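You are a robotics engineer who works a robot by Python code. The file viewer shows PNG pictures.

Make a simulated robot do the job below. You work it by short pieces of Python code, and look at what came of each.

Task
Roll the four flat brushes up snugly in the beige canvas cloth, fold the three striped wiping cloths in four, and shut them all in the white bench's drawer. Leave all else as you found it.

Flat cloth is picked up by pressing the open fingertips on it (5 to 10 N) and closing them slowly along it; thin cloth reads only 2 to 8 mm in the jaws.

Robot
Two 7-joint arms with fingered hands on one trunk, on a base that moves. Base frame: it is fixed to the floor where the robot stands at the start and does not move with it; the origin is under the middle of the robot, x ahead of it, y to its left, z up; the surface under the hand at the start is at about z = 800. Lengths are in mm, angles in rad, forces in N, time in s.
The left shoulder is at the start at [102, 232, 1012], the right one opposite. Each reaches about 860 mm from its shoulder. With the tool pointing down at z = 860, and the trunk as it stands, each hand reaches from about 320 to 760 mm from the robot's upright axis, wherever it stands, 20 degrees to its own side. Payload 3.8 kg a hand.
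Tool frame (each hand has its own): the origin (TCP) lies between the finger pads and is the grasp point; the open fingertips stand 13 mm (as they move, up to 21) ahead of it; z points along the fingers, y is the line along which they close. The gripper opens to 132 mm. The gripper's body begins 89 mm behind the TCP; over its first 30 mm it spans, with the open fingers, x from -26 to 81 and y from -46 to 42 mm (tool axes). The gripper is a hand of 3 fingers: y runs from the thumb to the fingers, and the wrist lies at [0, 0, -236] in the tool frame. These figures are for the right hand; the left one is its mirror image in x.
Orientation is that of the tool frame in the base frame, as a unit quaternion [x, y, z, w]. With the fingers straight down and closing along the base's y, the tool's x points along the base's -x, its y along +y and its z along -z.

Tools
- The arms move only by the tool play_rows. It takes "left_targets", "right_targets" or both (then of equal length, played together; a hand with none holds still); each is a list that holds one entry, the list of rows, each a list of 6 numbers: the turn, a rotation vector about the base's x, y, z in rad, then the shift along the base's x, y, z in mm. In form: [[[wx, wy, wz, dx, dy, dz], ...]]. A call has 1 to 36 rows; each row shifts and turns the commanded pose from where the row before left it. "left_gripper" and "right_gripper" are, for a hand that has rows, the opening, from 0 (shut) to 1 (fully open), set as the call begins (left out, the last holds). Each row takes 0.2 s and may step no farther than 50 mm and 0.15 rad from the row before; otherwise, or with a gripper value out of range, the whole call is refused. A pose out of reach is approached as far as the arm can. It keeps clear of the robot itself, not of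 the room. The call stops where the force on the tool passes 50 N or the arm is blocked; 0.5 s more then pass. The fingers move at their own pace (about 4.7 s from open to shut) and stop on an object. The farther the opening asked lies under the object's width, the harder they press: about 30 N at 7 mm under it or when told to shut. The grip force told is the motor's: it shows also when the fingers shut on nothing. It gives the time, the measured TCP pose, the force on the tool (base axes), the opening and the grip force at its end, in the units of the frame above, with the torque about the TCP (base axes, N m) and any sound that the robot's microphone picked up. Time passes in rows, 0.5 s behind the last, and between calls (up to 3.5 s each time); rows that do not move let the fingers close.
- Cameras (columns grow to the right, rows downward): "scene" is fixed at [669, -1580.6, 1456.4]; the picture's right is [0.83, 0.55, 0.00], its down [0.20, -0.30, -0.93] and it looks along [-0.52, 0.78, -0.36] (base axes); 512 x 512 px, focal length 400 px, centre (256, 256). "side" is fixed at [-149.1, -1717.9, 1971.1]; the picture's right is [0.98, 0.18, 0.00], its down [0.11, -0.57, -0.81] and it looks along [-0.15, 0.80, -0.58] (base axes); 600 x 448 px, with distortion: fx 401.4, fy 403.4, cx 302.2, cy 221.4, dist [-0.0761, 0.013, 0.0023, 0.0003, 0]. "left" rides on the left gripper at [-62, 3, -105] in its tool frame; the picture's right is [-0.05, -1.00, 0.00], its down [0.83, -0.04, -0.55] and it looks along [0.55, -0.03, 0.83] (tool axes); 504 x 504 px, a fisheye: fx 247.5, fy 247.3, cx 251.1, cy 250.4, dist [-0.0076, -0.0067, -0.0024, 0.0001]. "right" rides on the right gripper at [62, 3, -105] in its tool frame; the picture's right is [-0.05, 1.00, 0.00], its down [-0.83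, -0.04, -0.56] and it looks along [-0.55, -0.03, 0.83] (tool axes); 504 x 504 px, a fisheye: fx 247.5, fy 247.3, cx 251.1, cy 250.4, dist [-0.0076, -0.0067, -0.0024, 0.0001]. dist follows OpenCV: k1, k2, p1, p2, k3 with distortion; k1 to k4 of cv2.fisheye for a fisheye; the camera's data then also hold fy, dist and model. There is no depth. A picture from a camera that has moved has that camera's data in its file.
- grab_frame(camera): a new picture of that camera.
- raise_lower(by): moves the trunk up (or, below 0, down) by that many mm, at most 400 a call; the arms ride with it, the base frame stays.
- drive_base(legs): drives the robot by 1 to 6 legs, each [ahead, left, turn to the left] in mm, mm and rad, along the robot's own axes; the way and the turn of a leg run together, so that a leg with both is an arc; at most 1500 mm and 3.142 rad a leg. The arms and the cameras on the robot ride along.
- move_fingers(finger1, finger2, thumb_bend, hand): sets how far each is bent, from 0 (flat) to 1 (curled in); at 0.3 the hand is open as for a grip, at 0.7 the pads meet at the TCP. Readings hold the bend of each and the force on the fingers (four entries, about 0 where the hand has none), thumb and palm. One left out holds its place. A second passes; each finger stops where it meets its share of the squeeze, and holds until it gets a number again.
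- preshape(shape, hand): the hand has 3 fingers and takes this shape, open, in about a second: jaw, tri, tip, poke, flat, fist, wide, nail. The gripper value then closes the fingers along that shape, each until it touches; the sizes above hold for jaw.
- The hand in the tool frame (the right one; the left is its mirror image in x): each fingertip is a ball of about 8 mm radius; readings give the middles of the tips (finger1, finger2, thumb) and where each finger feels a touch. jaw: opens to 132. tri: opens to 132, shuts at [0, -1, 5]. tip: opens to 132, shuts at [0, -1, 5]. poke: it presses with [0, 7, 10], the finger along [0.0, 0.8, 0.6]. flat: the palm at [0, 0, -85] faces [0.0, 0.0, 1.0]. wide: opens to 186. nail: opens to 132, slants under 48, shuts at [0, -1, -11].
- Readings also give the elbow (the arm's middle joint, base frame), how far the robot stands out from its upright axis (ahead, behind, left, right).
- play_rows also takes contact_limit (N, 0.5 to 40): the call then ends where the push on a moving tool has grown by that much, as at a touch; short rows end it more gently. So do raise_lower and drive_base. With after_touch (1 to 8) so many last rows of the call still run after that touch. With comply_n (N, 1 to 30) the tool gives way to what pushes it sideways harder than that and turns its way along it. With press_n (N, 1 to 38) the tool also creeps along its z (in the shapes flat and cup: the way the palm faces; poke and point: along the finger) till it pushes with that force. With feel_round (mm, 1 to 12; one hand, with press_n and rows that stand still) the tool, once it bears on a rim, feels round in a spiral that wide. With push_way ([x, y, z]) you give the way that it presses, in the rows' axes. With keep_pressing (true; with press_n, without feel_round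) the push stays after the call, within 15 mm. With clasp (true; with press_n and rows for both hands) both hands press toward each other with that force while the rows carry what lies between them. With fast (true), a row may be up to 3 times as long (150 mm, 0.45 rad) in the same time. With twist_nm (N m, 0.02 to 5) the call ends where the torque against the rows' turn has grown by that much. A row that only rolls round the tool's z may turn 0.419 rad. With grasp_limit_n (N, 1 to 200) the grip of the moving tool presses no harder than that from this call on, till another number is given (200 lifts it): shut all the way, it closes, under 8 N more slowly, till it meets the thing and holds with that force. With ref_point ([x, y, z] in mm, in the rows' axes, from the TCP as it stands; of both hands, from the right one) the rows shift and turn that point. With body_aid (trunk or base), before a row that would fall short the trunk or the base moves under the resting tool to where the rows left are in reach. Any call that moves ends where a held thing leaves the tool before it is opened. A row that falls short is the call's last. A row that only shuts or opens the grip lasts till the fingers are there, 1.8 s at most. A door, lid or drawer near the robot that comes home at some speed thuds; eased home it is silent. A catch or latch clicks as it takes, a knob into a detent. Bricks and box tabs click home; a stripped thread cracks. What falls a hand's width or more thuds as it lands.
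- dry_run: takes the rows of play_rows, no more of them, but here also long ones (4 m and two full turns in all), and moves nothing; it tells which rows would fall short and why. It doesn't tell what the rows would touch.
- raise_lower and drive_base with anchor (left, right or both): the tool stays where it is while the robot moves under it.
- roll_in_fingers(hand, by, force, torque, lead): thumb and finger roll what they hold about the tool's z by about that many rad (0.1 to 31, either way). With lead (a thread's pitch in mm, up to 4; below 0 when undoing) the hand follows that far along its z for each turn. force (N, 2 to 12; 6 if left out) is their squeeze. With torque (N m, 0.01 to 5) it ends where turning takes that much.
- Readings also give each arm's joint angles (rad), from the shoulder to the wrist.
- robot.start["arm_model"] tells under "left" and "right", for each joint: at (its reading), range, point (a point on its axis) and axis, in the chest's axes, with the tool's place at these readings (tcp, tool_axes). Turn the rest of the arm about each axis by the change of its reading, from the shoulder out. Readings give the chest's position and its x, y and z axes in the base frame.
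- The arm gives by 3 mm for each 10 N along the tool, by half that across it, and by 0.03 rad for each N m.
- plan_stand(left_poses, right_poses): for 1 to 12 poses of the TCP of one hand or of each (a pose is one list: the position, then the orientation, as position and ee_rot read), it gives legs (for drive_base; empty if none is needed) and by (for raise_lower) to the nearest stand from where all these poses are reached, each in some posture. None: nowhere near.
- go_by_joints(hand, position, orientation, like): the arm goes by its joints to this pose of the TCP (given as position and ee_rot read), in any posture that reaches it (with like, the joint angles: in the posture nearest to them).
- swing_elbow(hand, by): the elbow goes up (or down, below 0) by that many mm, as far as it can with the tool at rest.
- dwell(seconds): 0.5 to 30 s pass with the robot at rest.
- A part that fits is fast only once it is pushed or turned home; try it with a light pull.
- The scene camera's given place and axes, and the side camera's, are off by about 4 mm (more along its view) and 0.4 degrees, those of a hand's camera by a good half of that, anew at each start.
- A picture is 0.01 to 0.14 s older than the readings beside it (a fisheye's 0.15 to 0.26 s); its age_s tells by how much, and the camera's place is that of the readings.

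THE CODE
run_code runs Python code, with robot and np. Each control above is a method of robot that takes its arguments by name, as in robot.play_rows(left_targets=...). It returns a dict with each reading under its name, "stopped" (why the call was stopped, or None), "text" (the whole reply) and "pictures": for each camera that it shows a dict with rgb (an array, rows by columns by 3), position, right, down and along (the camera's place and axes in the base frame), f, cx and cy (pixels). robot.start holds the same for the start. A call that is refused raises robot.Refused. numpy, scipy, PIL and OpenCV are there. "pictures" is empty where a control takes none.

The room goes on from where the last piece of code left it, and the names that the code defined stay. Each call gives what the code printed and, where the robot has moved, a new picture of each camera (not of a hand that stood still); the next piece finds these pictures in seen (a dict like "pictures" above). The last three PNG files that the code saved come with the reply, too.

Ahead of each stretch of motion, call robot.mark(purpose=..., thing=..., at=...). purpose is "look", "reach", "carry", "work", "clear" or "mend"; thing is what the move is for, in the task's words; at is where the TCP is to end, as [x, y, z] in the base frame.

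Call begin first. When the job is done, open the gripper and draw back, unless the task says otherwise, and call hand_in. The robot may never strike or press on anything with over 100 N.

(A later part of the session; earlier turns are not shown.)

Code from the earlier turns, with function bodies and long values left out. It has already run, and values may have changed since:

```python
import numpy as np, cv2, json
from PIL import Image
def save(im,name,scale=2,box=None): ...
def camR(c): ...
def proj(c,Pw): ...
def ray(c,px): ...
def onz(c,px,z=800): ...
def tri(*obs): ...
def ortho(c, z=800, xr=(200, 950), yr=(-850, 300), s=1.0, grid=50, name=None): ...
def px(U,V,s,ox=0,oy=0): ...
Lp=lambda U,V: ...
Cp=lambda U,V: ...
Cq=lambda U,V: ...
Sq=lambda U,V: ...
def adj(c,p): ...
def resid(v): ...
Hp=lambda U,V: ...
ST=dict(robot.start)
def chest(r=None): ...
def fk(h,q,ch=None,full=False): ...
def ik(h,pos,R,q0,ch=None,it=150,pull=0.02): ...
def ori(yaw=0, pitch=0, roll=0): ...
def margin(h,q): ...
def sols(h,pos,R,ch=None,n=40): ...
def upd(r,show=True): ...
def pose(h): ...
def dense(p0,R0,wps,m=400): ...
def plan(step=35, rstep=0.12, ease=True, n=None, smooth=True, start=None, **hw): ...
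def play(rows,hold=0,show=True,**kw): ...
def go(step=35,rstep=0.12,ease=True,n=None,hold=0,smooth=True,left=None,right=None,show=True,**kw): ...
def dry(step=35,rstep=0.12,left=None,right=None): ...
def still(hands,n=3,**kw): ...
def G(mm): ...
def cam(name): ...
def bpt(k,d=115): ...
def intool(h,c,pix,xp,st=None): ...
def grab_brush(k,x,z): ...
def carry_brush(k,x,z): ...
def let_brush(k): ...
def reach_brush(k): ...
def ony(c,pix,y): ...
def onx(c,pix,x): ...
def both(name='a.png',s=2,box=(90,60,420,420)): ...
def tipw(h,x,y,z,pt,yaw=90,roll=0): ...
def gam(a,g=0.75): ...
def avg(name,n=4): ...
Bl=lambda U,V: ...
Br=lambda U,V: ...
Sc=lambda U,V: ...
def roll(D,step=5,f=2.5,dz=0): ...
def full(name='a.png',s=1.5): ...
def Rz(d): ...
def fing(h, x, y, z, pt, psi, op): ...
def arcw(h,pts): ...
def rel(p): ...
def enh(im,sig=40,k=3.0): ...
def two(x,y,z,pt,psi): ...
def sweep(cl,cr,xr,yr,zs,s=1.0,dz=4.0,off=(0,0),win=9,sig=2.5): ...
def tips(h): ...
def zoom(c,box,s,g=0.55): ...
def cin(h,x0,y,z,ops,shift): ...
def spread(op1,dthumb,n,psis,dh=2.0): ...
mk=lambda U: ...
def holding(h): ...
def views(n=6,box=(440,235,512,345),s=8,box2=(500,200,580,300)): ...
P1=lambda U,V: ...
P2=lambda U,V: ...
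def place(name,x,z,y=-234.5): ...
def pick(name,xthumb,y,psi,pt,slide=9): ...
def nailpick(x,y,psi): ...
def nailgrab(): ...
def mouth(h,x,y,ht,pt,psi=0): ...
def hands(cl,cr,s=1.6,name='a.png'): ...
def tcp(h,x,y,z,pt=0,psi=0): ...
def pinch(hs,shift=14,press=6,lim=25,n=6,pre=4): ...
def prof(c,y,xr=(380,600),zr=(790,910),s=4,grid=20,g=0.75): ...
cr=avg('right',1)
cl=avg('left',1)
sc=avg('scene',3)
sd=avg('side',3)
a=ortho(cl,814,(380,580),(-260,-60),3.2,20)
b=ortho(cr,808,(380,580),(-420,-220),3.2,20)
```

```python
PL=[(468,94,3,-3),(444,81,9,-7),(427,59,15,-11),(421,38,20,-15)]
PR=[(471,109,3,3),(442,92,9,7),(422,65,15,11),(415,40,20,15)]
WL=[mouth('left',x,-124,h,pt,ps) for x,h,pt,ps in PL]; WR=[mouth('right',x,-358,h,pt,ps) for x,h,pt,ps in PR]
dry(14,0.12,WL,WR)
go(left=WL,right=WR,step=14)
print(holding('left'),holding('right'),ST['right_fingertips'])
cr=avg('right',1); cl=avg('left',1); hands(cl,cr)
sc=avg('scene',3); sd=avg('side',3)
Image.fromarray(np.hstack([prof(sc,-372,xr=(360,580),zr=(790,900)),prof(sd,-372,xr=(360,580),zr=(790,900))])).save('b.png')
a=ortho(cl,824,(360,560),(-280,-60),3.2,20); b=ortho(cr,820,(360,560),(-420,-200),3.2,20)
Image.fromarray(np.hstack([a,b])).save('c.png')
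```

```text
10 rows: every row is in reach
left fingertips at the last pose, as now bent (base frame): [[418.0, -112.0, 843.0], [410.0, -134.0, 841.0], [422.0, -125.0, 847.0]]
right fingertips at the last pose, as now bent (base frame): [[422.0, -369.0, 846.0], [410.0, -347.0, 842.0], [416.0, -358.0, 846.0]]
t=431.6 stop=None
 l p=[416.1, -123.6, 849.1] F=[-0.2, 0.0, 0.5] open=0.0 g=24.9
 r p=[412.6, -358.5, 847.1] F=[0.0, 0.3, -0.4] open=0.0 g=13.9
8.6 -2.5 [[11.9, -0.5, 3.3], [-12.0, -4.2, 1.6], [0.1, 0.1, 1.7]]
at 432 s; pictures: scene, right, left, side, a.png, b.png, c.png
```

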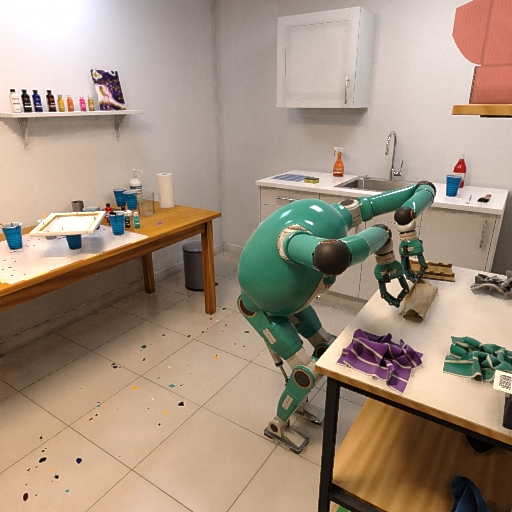

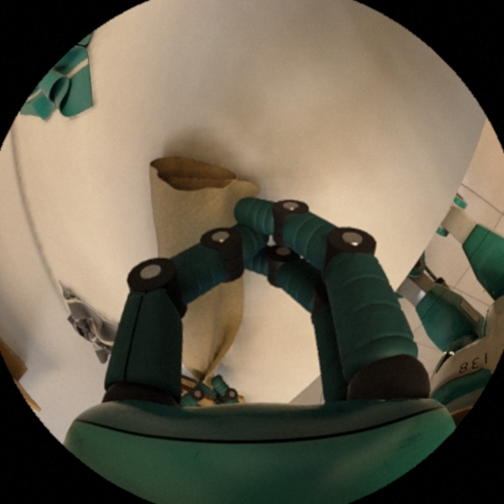

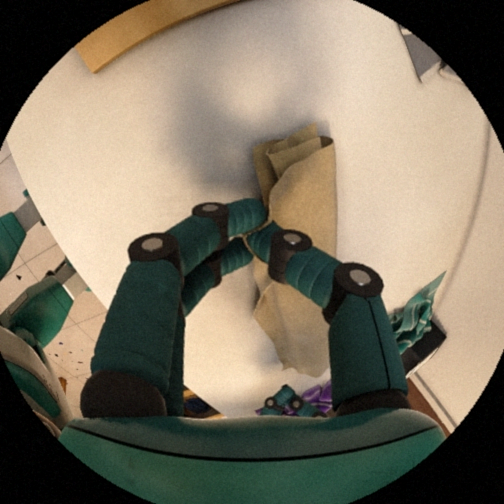

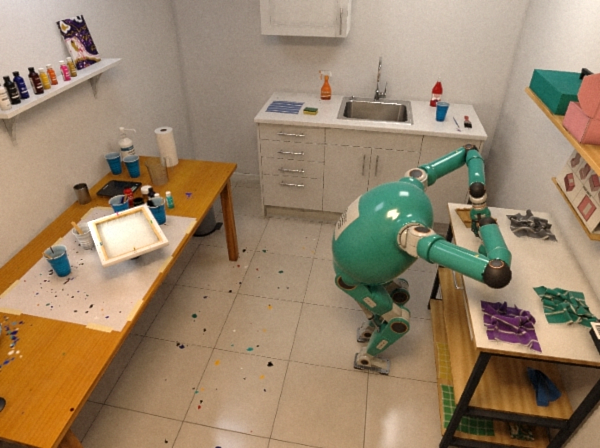

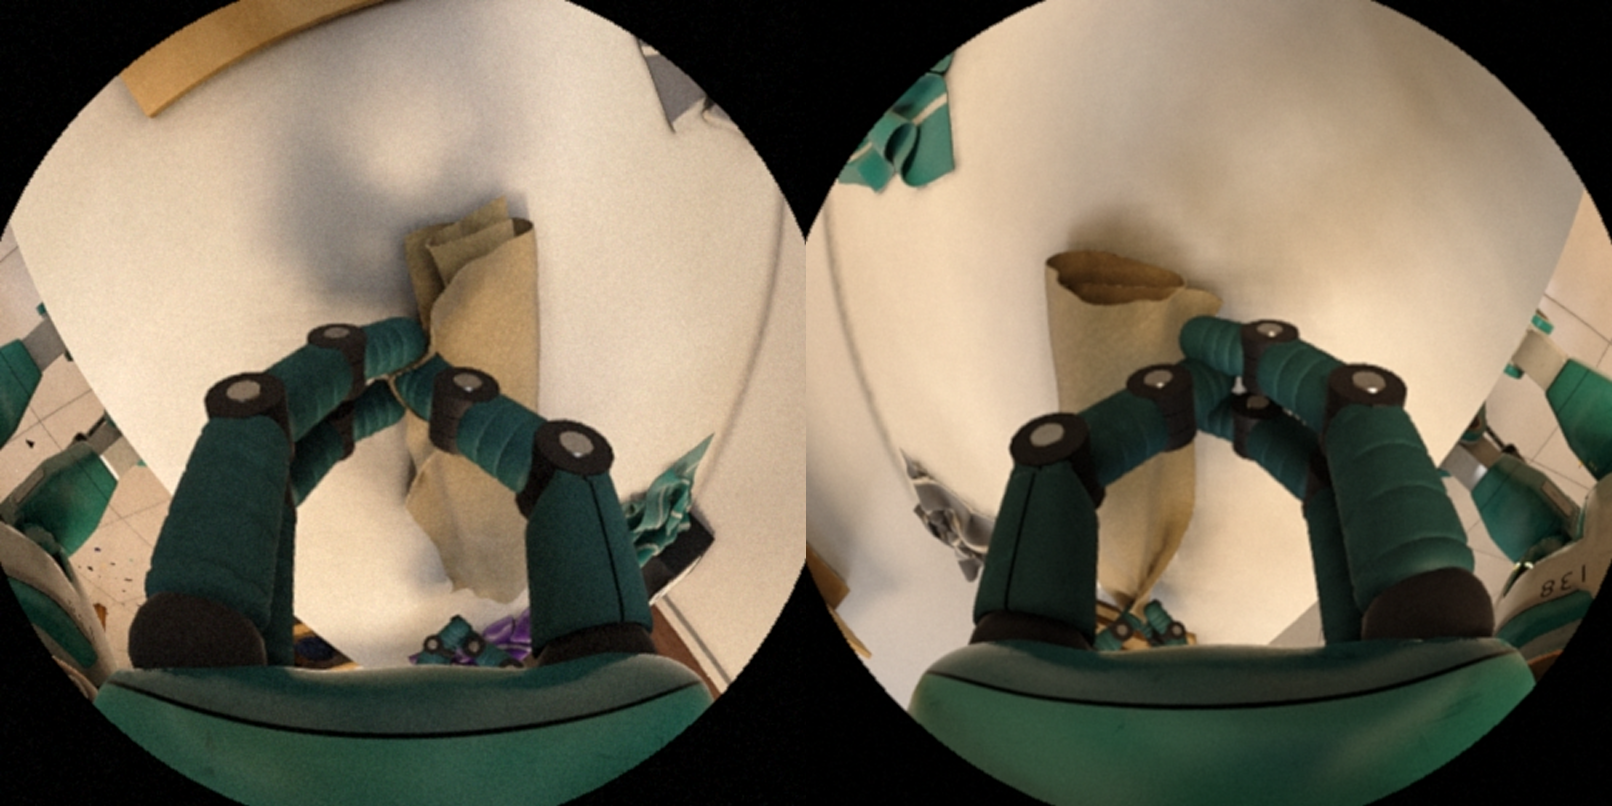

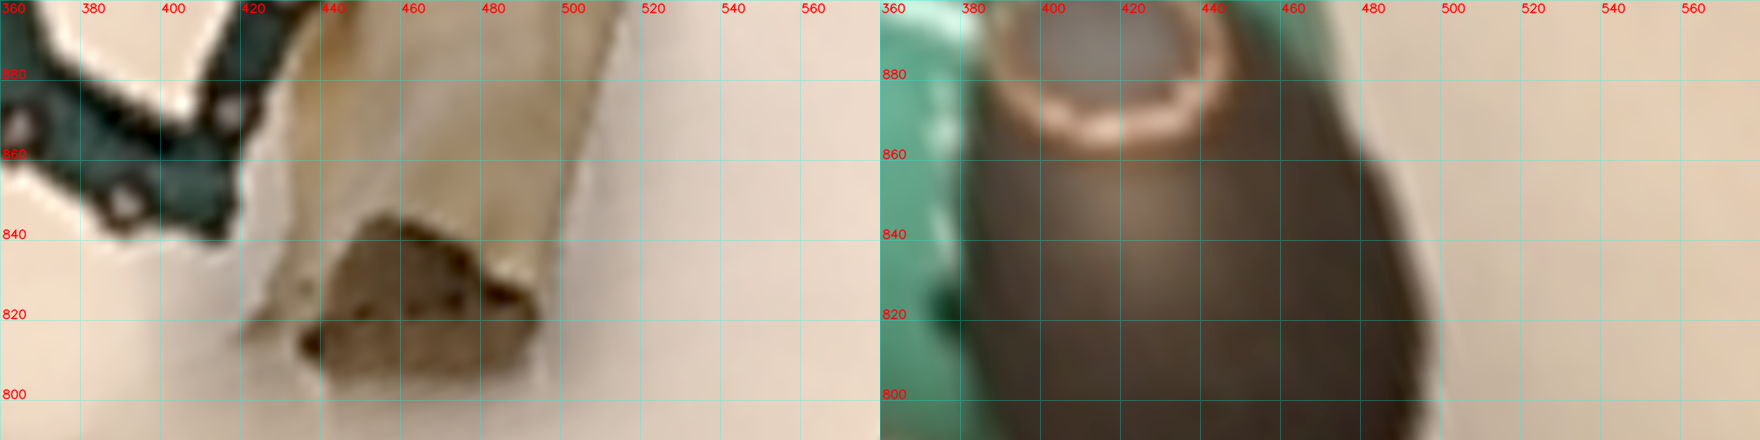

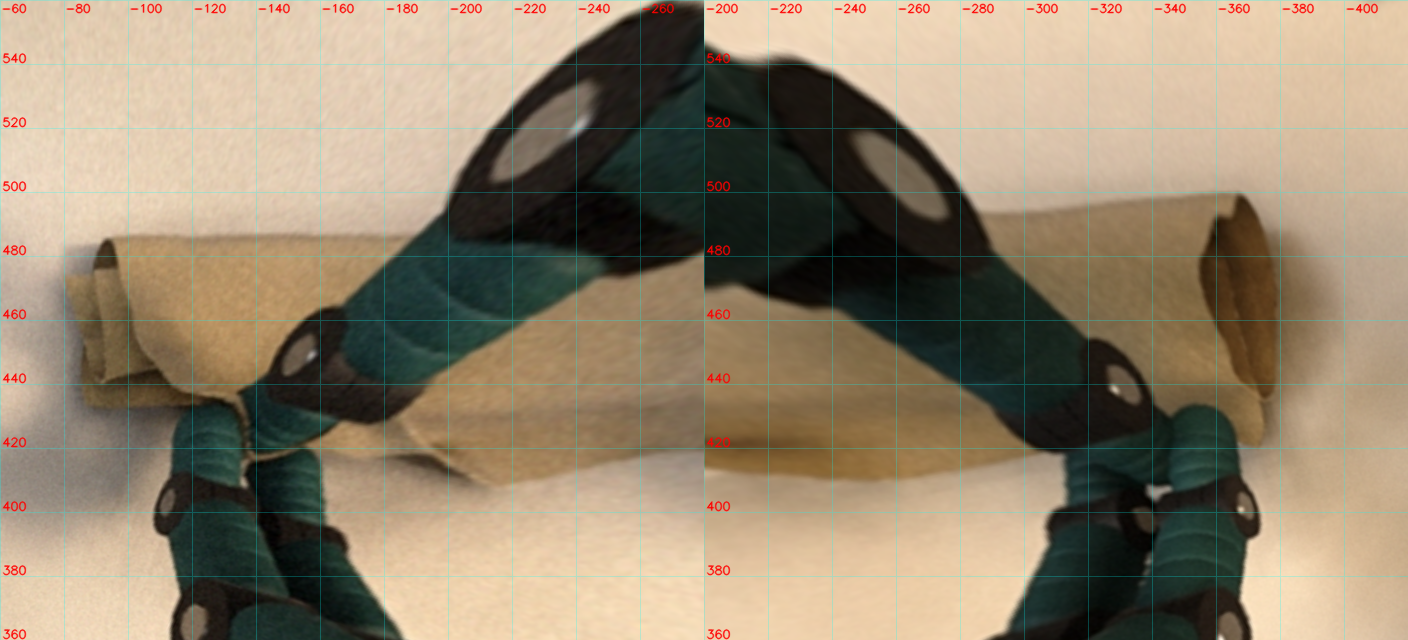

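```python
go(left=[mouth('left',421,-124,26,24,-12),mouth('left',425,-124,15,26,-8)],right=[mouth('right',408,-345,52,16,10),mouth('right',415,-325,68,10,4)],step=10,right_gripper=G(40))
print(holding('left'),tips('left').round(1).tolist())
robot.mark(purpose='clear',thing='corner of the beige canvas cloth',at=[440,-165,885])
go(left=[mouth('left',417,-124,17,20,-8)],n=4,ease=False,left_gripper=G(18))
go(left=[mouth('left',410,-126,42,14,-6),mouth('left',425,-145,72,5,-2),mouth('left',452,-165,78,0,0)],right=[mouth('right',425,-318,72,7,2),mouth('right',440,-308,77,3,1),mouth('right',455,-300,78,0,0)],step=20,left_gripper=G(80),right_gripper=G(84),hold=2)
cr=avg('right',2); cl=avg('left',2); hands(cl,cr)
sc=avg('scene',4); sd=avg('side',4)
Image.fromarray(np.hstack([prof(sc,-372,xr=(360,580),zr=(790,900)),prof(sd,-372,xr=(360,580),zr=(790,900))])).save('b.png')
a=ortho(cl,824,(360,560),(-400,-60),3.2,20); b=ortho(cr,820,(360,560),(-400,-60),3.2,20)
Image.fromarray(np.vstack([a,b])).save('c.png')
```

```text
t=434.1 stop=None
 l p=[420.1, -123.5, 825.4] F=[-0.5, -0.1, 0.4] open=0.0 g=24.8
 r p=[414.7, -325.0, 875.7] F=[-0.1, 0.2, 0.0] open=40.0 g=0.0
8.6 [[422.0, -111.0, 819.7], [415.1, -135.1, 816.8], [425.2, -124.2, 823.9]]
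t=435.2 stop=None
 l p=[412.8, -123.3, 828.5] F=[0.2, 0.4, 0.4] open=19.7 g=0.0
 r p=[414.6, -325.1, 875.7] F=[-0.2, 0.2, -0.1] open=39.4 g=0.1
t=437.1 stop=None
 l p=[448.6, -165.4, 889.9] F=[-0.5, -0.1, 0.5] open=78.4 g=0.0
 r p=[455.3, -300.0, 885.7] F=[-0.2, 0.3, 0.2] open=82.3 g=0.1
at 437 s; pictures: scene, right, left, side, a.png, b.png, c.png
```

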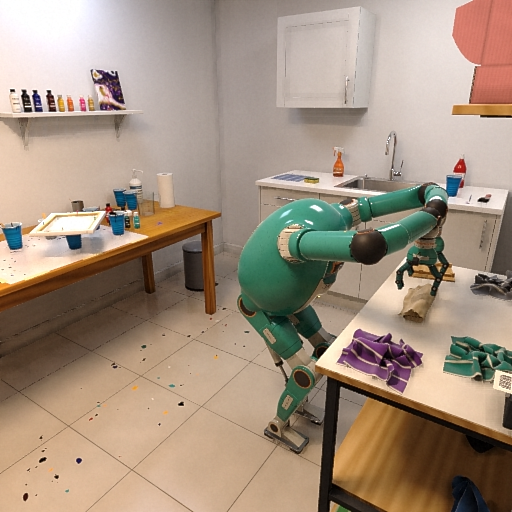

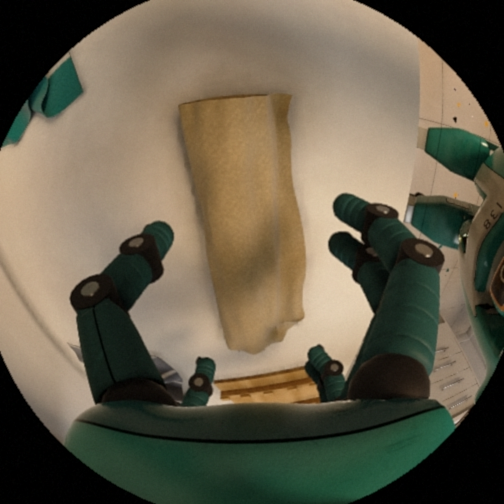

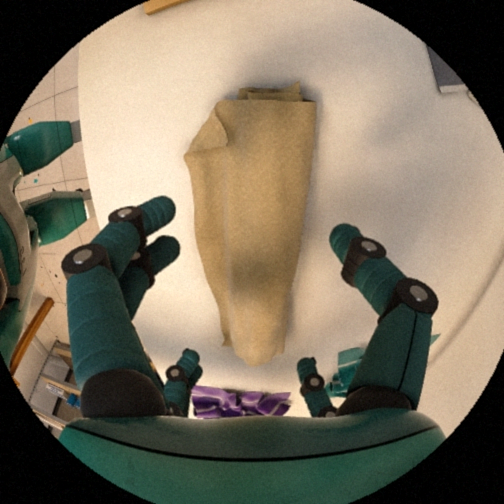

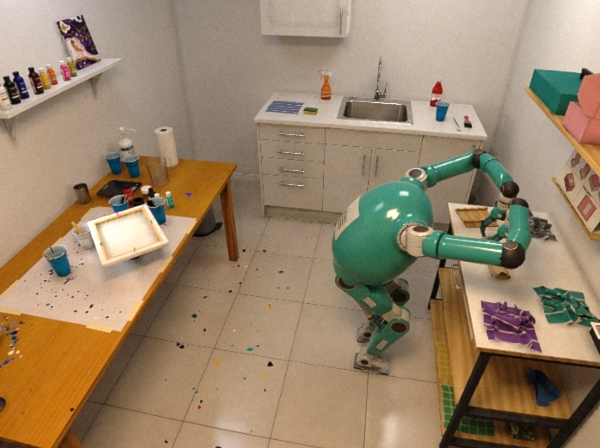

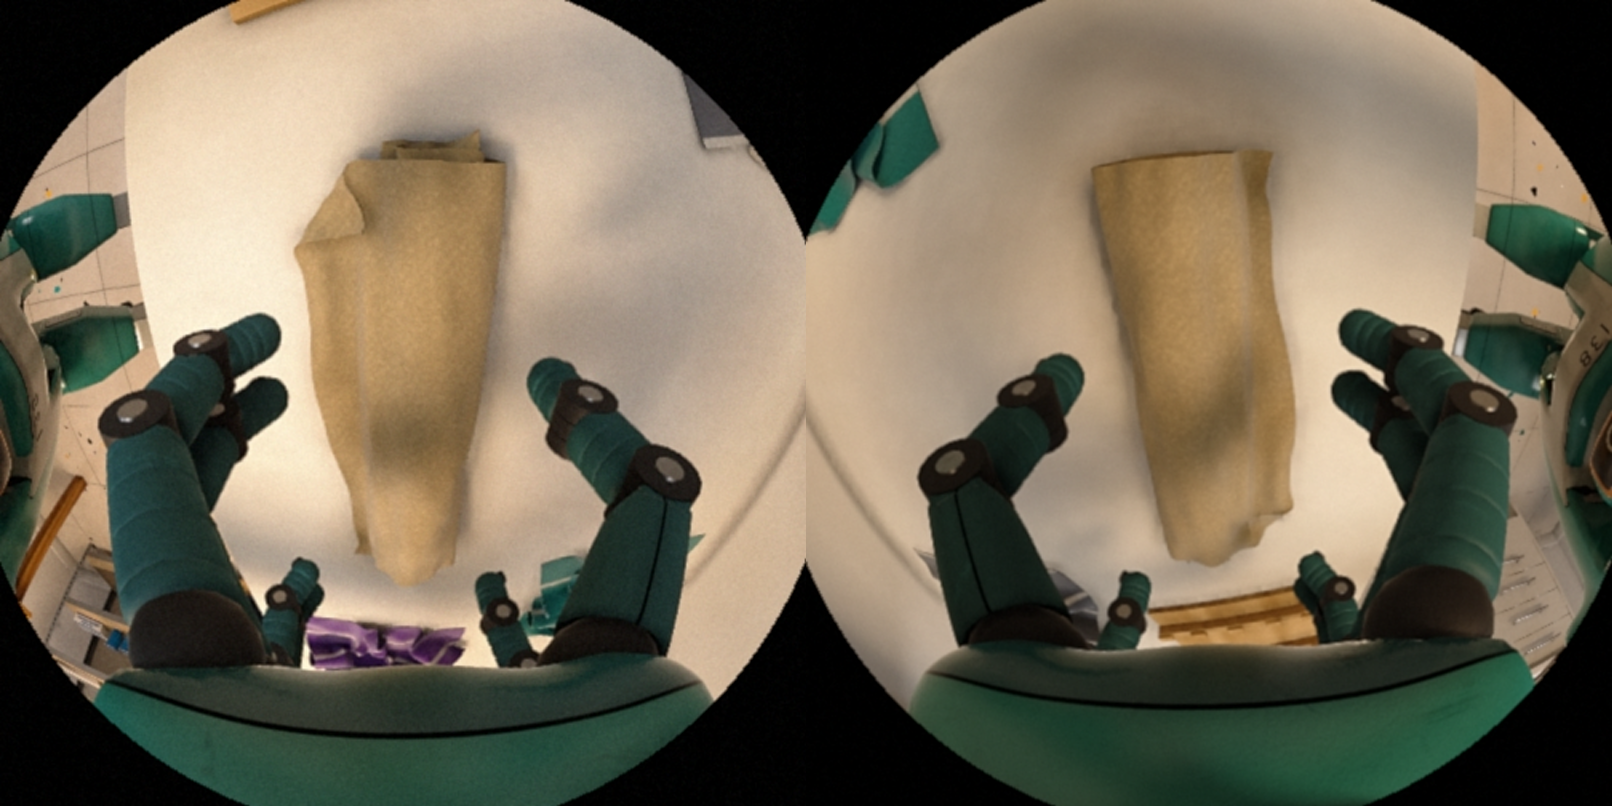

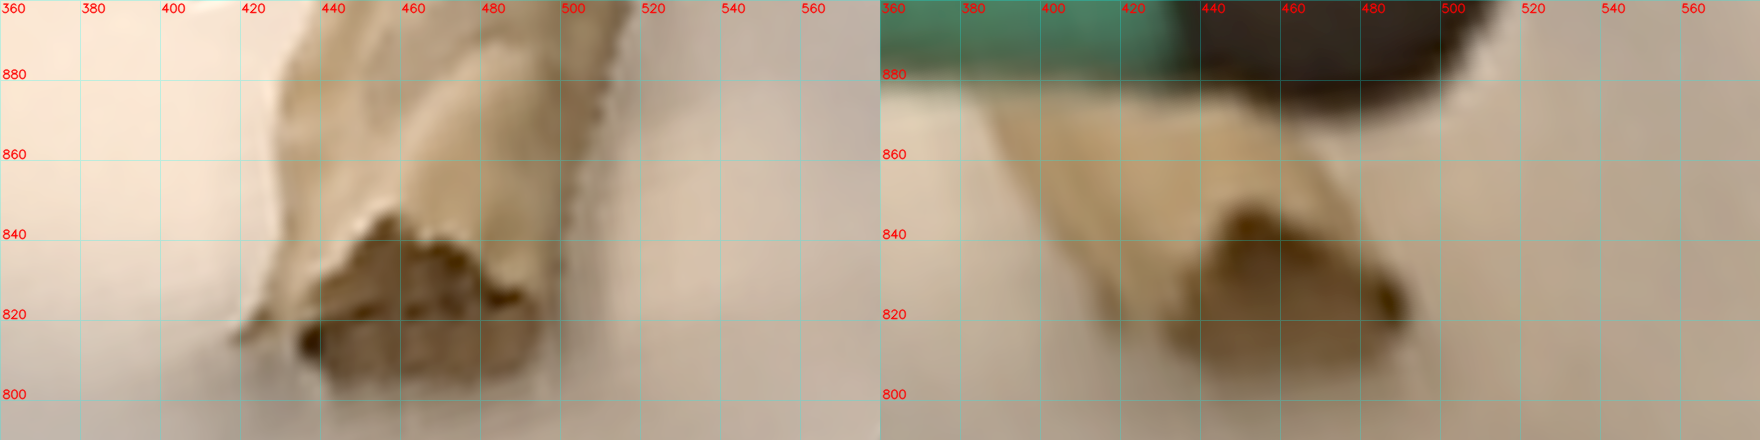

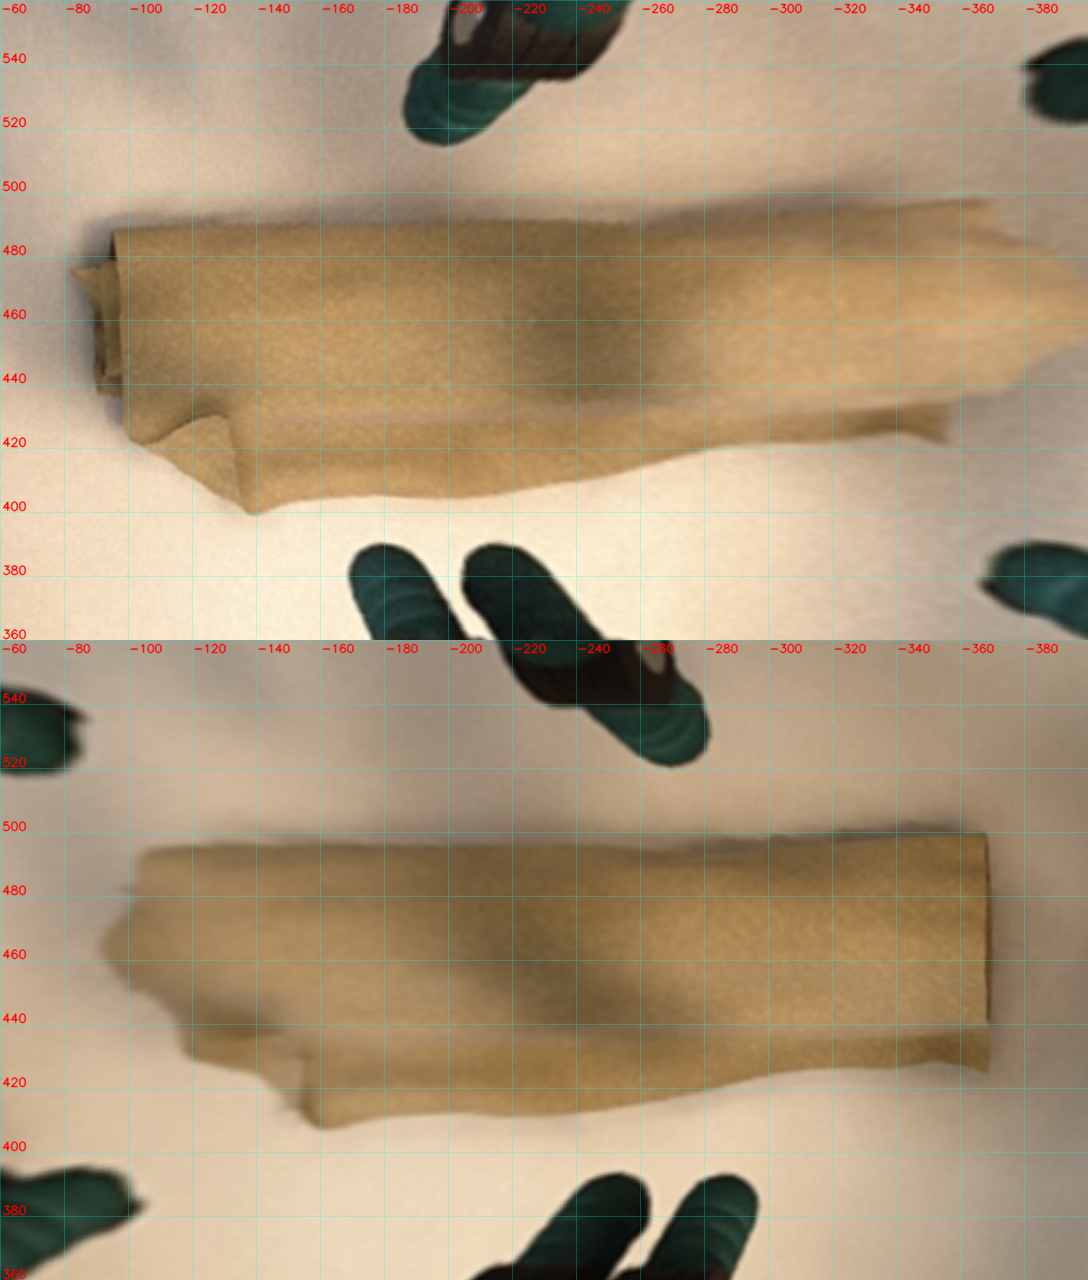

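```python
robot.mark(purpose='work',thing='outer edge of the canvas roll, tucked under',at=[465,-265,817])
go(left=[tcp('left',456.5,-157,850),tcp('left',456.5,-155,823)],right=[tcp('right',465.5,-270,846),tcp('right',465.5,-266,819)],step=16,left_gripper=G(77),right_gripper=G(67))
still(['left','right'],4,press_n=5)
for h in('left','right'): print(h,tips(h).round(1).tolist(),ST[h+'_finger forces'])
cr=avg('right',1); cl=avg('left',1); hands(cl,cr)
sc=avg('scene',2); sd=avg('side',2)
Image.fromarray(np.hstack([prof(sc,-372,xr=(360,580),zr=(790,900)),prof(sd,-372,xr=(360,580),zr=(790,900))])).save('b.png')
```

```text
t=439.0 stop=None
 l p=[456.8, -155.2, 822.5] F=[-0.6, 0.0, 0.8] open=78.5 g=0.0
 r p=[465.2, -265.7, 818.8] F=[0.0, 0.3, 0.1] open=66.3 g=0.0
t=439.9 stop=None
 l p=[456.4, -155.1, 820.2] F=[0.2, 0.9, 3.9] open=78.0 g=0.0
 r p=[465.4, -266.0, 815.5] F=[0.2, -0.1, 5.3] open=66.5 g=0.1
left [[408.8, -143.1, 814.8], [409.9, -167.1, 815.5], [505.0, -155.4, 816.5]] [0.0, 0.0, 0.0, 0.0, 0.0, 0.1]
right [[424.6, -278.3, 810.1], [424.5, -254.6, 811.1], [507.1, -265.9, 812.0]] [0.0, 0.0, 0.1, 0.0, 0.6, 0.0]
at 440 s; pictures: scene, right, left, side, a.png, b.png
```

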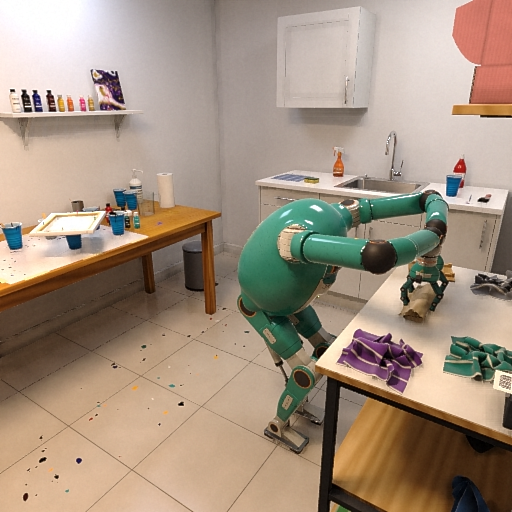

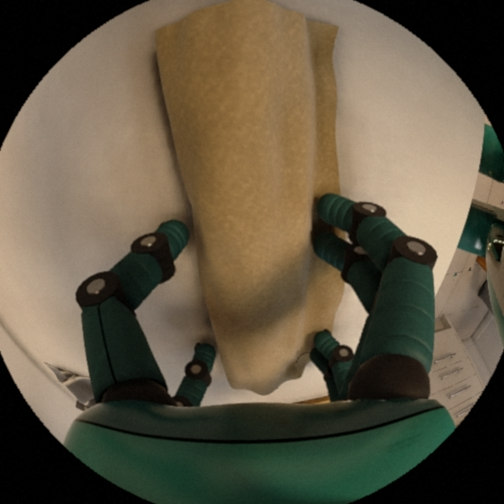

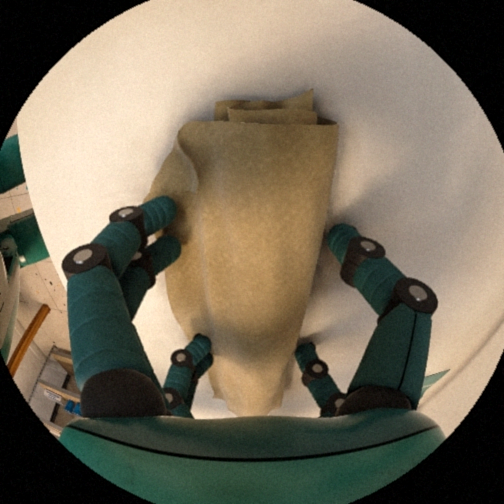

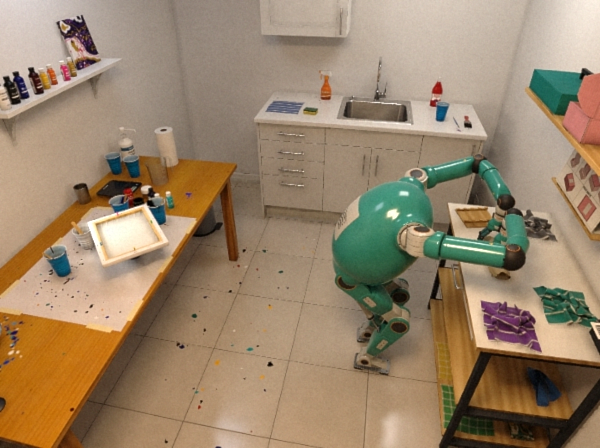

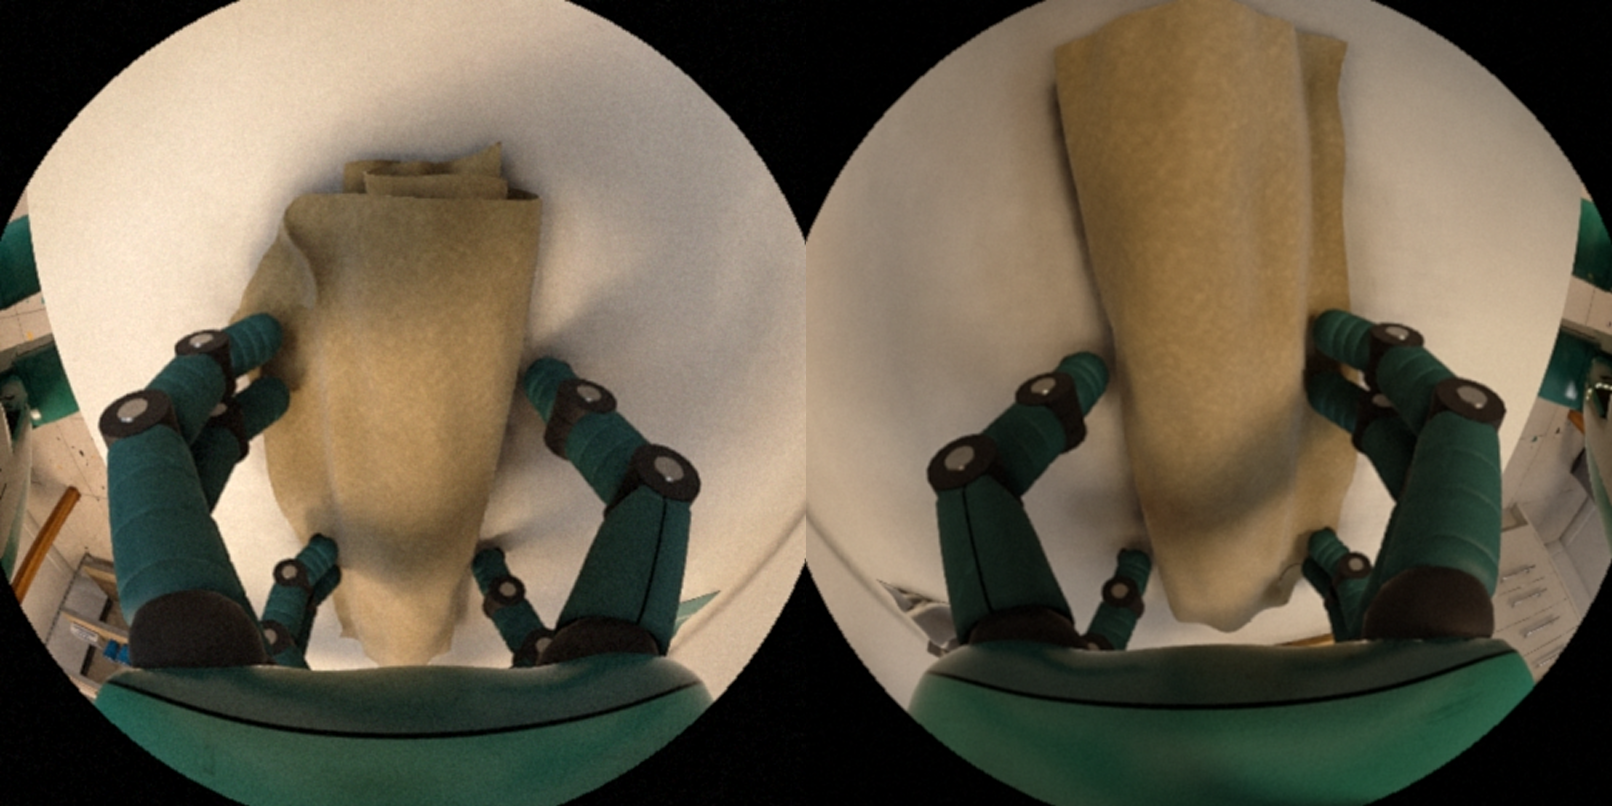

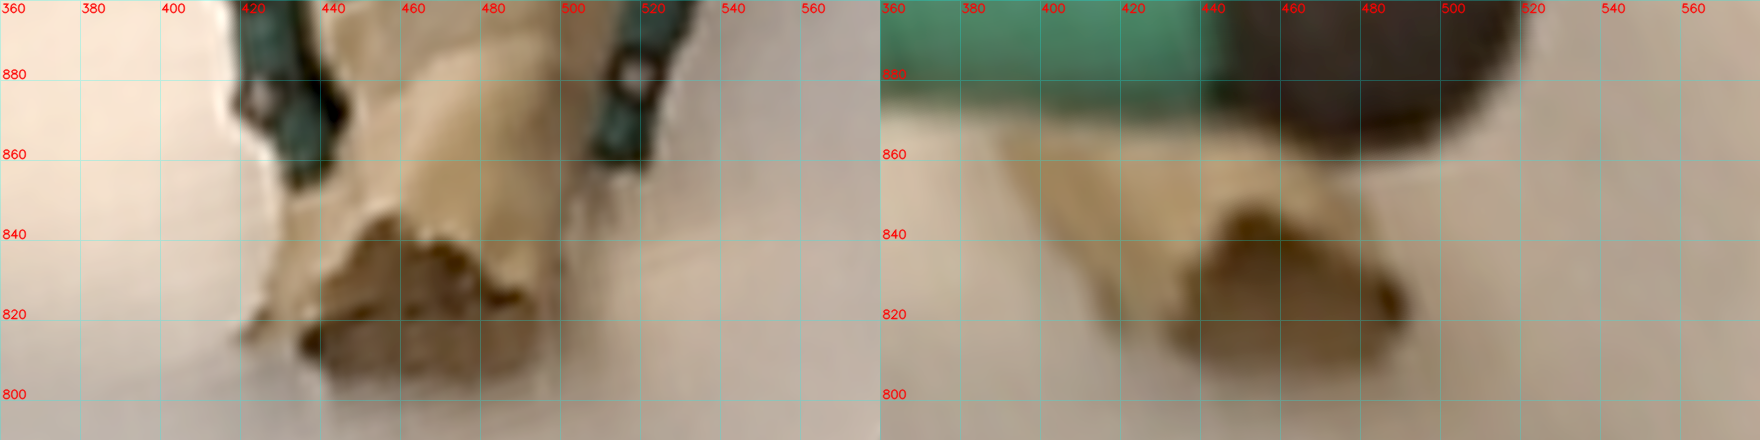

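```python
rows={'left':np.zeros((13,6)),'right':np.zeros((13,6))}
rows['left'][:6,3]=0.7; rows['right'][:6,3]=-0.3
play(rows,press_n=5,left_gripper=0,right_gripper=0,grasp_limit_n=18)
for h in('left','right'): print(h,tips(h).round(1).tolist(),ST[h+'_finger forces'],holding(h))
cr=avg('right',1); cl=avg('left',1); hands(cl,cr)
sc=avg('scene',2); sd=avg('side',2)
Image.fromarray(np.hstack([prof(sc,-372,xr=(360,580),zr=(790,900)),prof(sd,-372,xr=(360,580),zr=(790,900))])).save('b.png')
```

```text
t=445.5 stop=None
 l p=[459.0, -155.7, 825.3] F=[-2.7, -0.5, 4.8] open=29.2 g=4.8
 r p=[464.7, -265.8, 827.3] F=[2.7, 0.9, 5.2] open=39.8 g=4.7
left [[442.0, -144.0, 821.2], [439.3, -167.8, 820.2], [484.5, -155.4, 821.0]] [0.5, 0.2, 0.1, 0.0, 0.4, 0.0] 43.8
right [[438.1, -277.8, 822.0], [442.0, -253.7, 823.4], [494.9, -266.1, 823.4]] [2.5, 0.0, 0.0, 0.1, 0.6, 0.1] 54.9
at 446 s; pictures: scene, right, left, side, a.png, b.png
```

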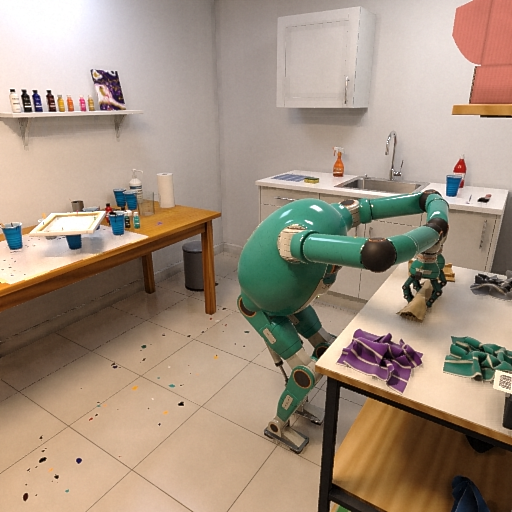

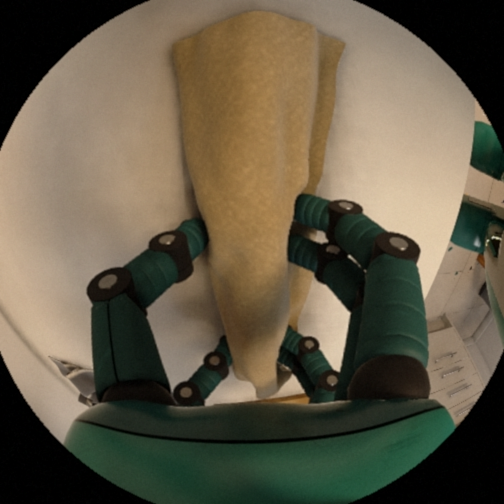

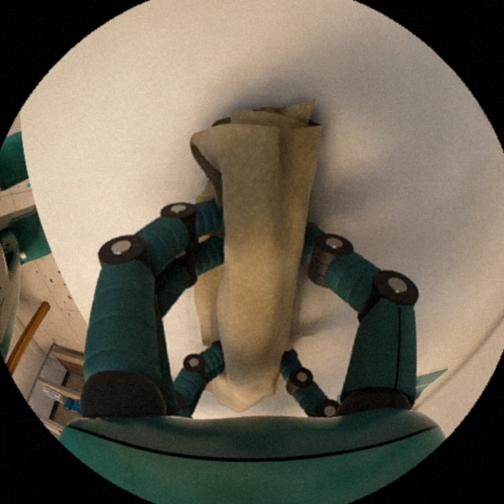

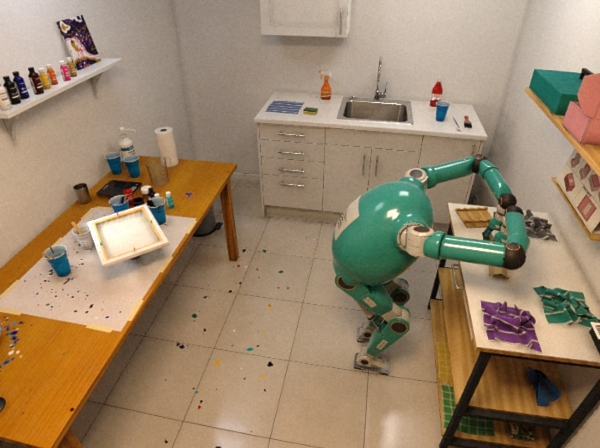

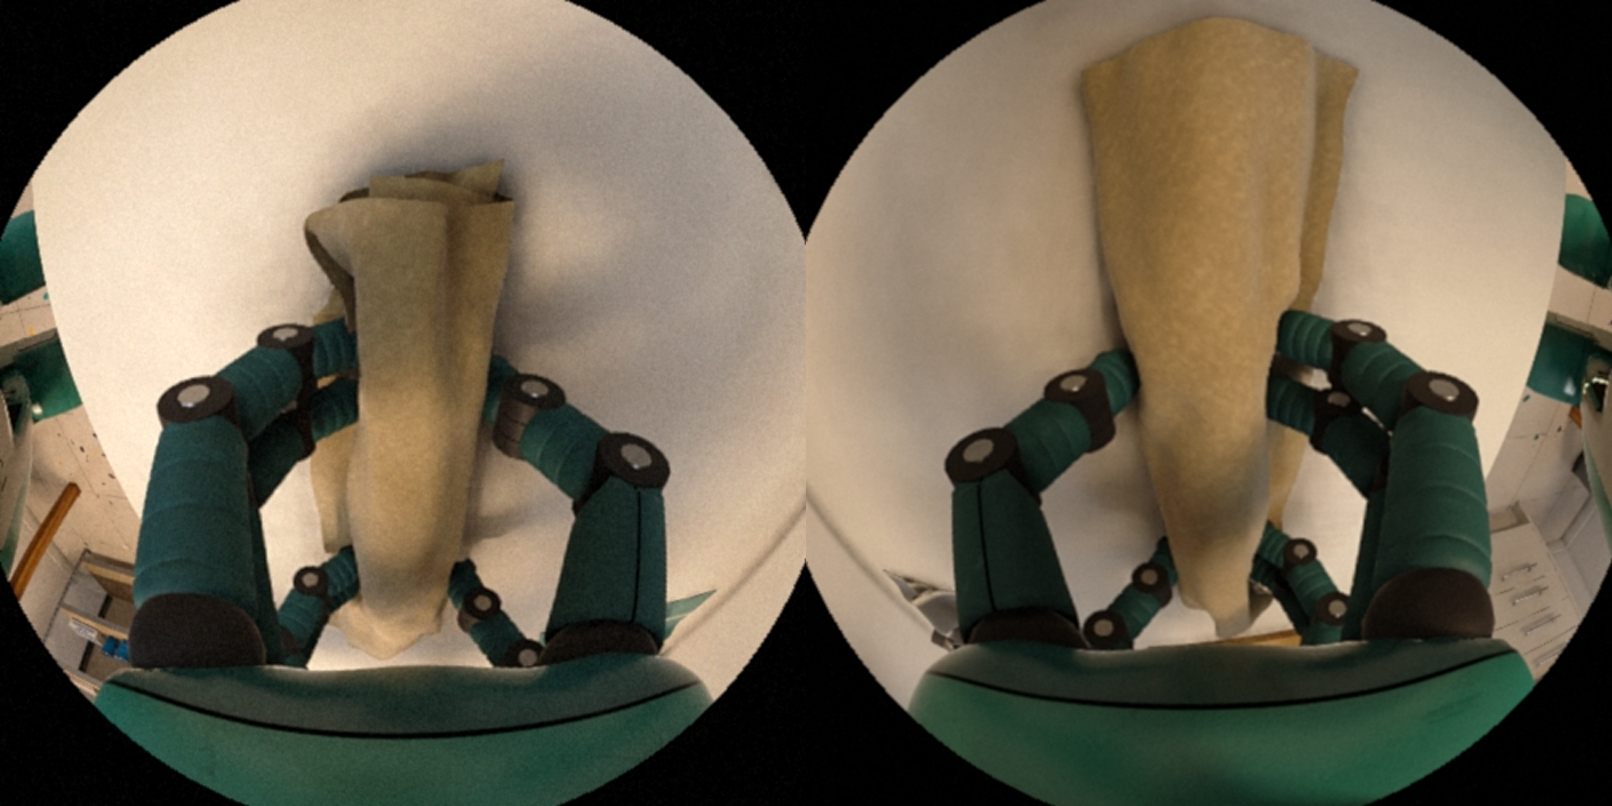

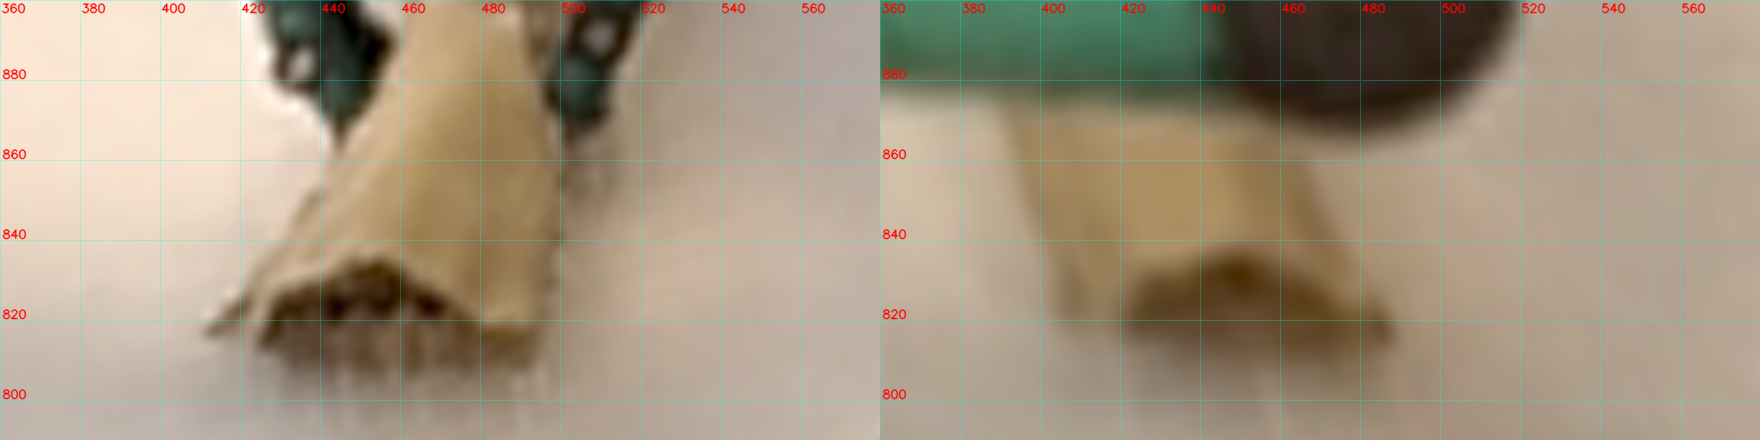

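```python
print(ST['text'])
sc,sd=views(8,(390,275,450,330),14,(480,240,530,286))
cr=avg('right',3); cl=avg('left',3)
a=ortho(cl,824,(380,540),(-300,-60),4,20); b=ortho(cr,820,(380,540),(-400,-160),4,20)
Image.fromarray(np.vstack([a,b])).save('c.png')
```

```text
clock: 445.5
left_position: [459.0, -155.7, 825.3]
left_ee_rot: [0.708, -0.706, -0.002, 0.002]
left_force: [-2.7, -0.5, 4.8]
left_mean force: [-3.06, -0.33, 5.18]
left_wrist_torque: [-0.01, 0.0, -0.02]
left_opening: 29.2
left_grasp_force: 4.8
left_shape: jaw
left_bend: [0.65, 0.63, 0.59]
left_finger forces: [0.5, 0.2, 0.1, 0.0, 0.4, 0.0]
left_fingertips: [[-11.7, 16.9, 4.2], [12.0, 19.7, 5.2], [-0.2, -25.5, 4.2]]
left_touch: [[-10.5, 11.7, 8.7], -, -]
left_joint angles: [2.243, 0.967, -1.45, 1.871, -1.36, 1.48, 1.389]
left_elbow: [378.1, 131.1, 1081.8]
right_position: [464.7, -265.8, 827.3]
right_ee_rot: [-0.706, 0.708, -0.003, 0.003]
right_force: [2.7, 0.9, 5.2]
right_mean force: [2.7, 0.97, 5.2]
right_wrist_torque: [-0.08, -0.09, -0.08]
right_opening: 39.8
right_grasp_force: 4.7
right_shape: jaw
right_bend: [0.58, 0.61, 0.57]
right_finger forces: [2.5, 0.0, 0.0, 0.1, 0.6, 0.1]
right_fingertips: [[12.1, 26.6, 5.1], [-12.0, 22.8, 3.7], [0.2, -30.2, 4.2]]
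right_touch: [[12.2, 22.9, 9.8], -, [0.3, -22.9, 7.4]]
right_joint angles: [2.204, 0.902, -1.381, 1.824, 1.74, -1.532, -1.737]
right_elbow: [384.0, -554.2, 1070.0]
left joints allow a turn about the tool's z of: [4.363, -1.571]
right joints allow a turn about the tool's z of: [5.236, -1.222]
trunk travel left (down, up): [-303.0, 179.0]
robot x, y, heading: [-18.2, -222.0, -0.001]
stands out: [550.0, 290.0, 410.0, 390.0]
chest position: [35.9, -218.6, 1004.7]
chest axes: [[0.8453, -0.0028, -0.5343], [0.0032, 1.0, 0.0], [0.5343, -0.0017, 0.8453]]
at 446 s; pictures: b.png, c.png
```

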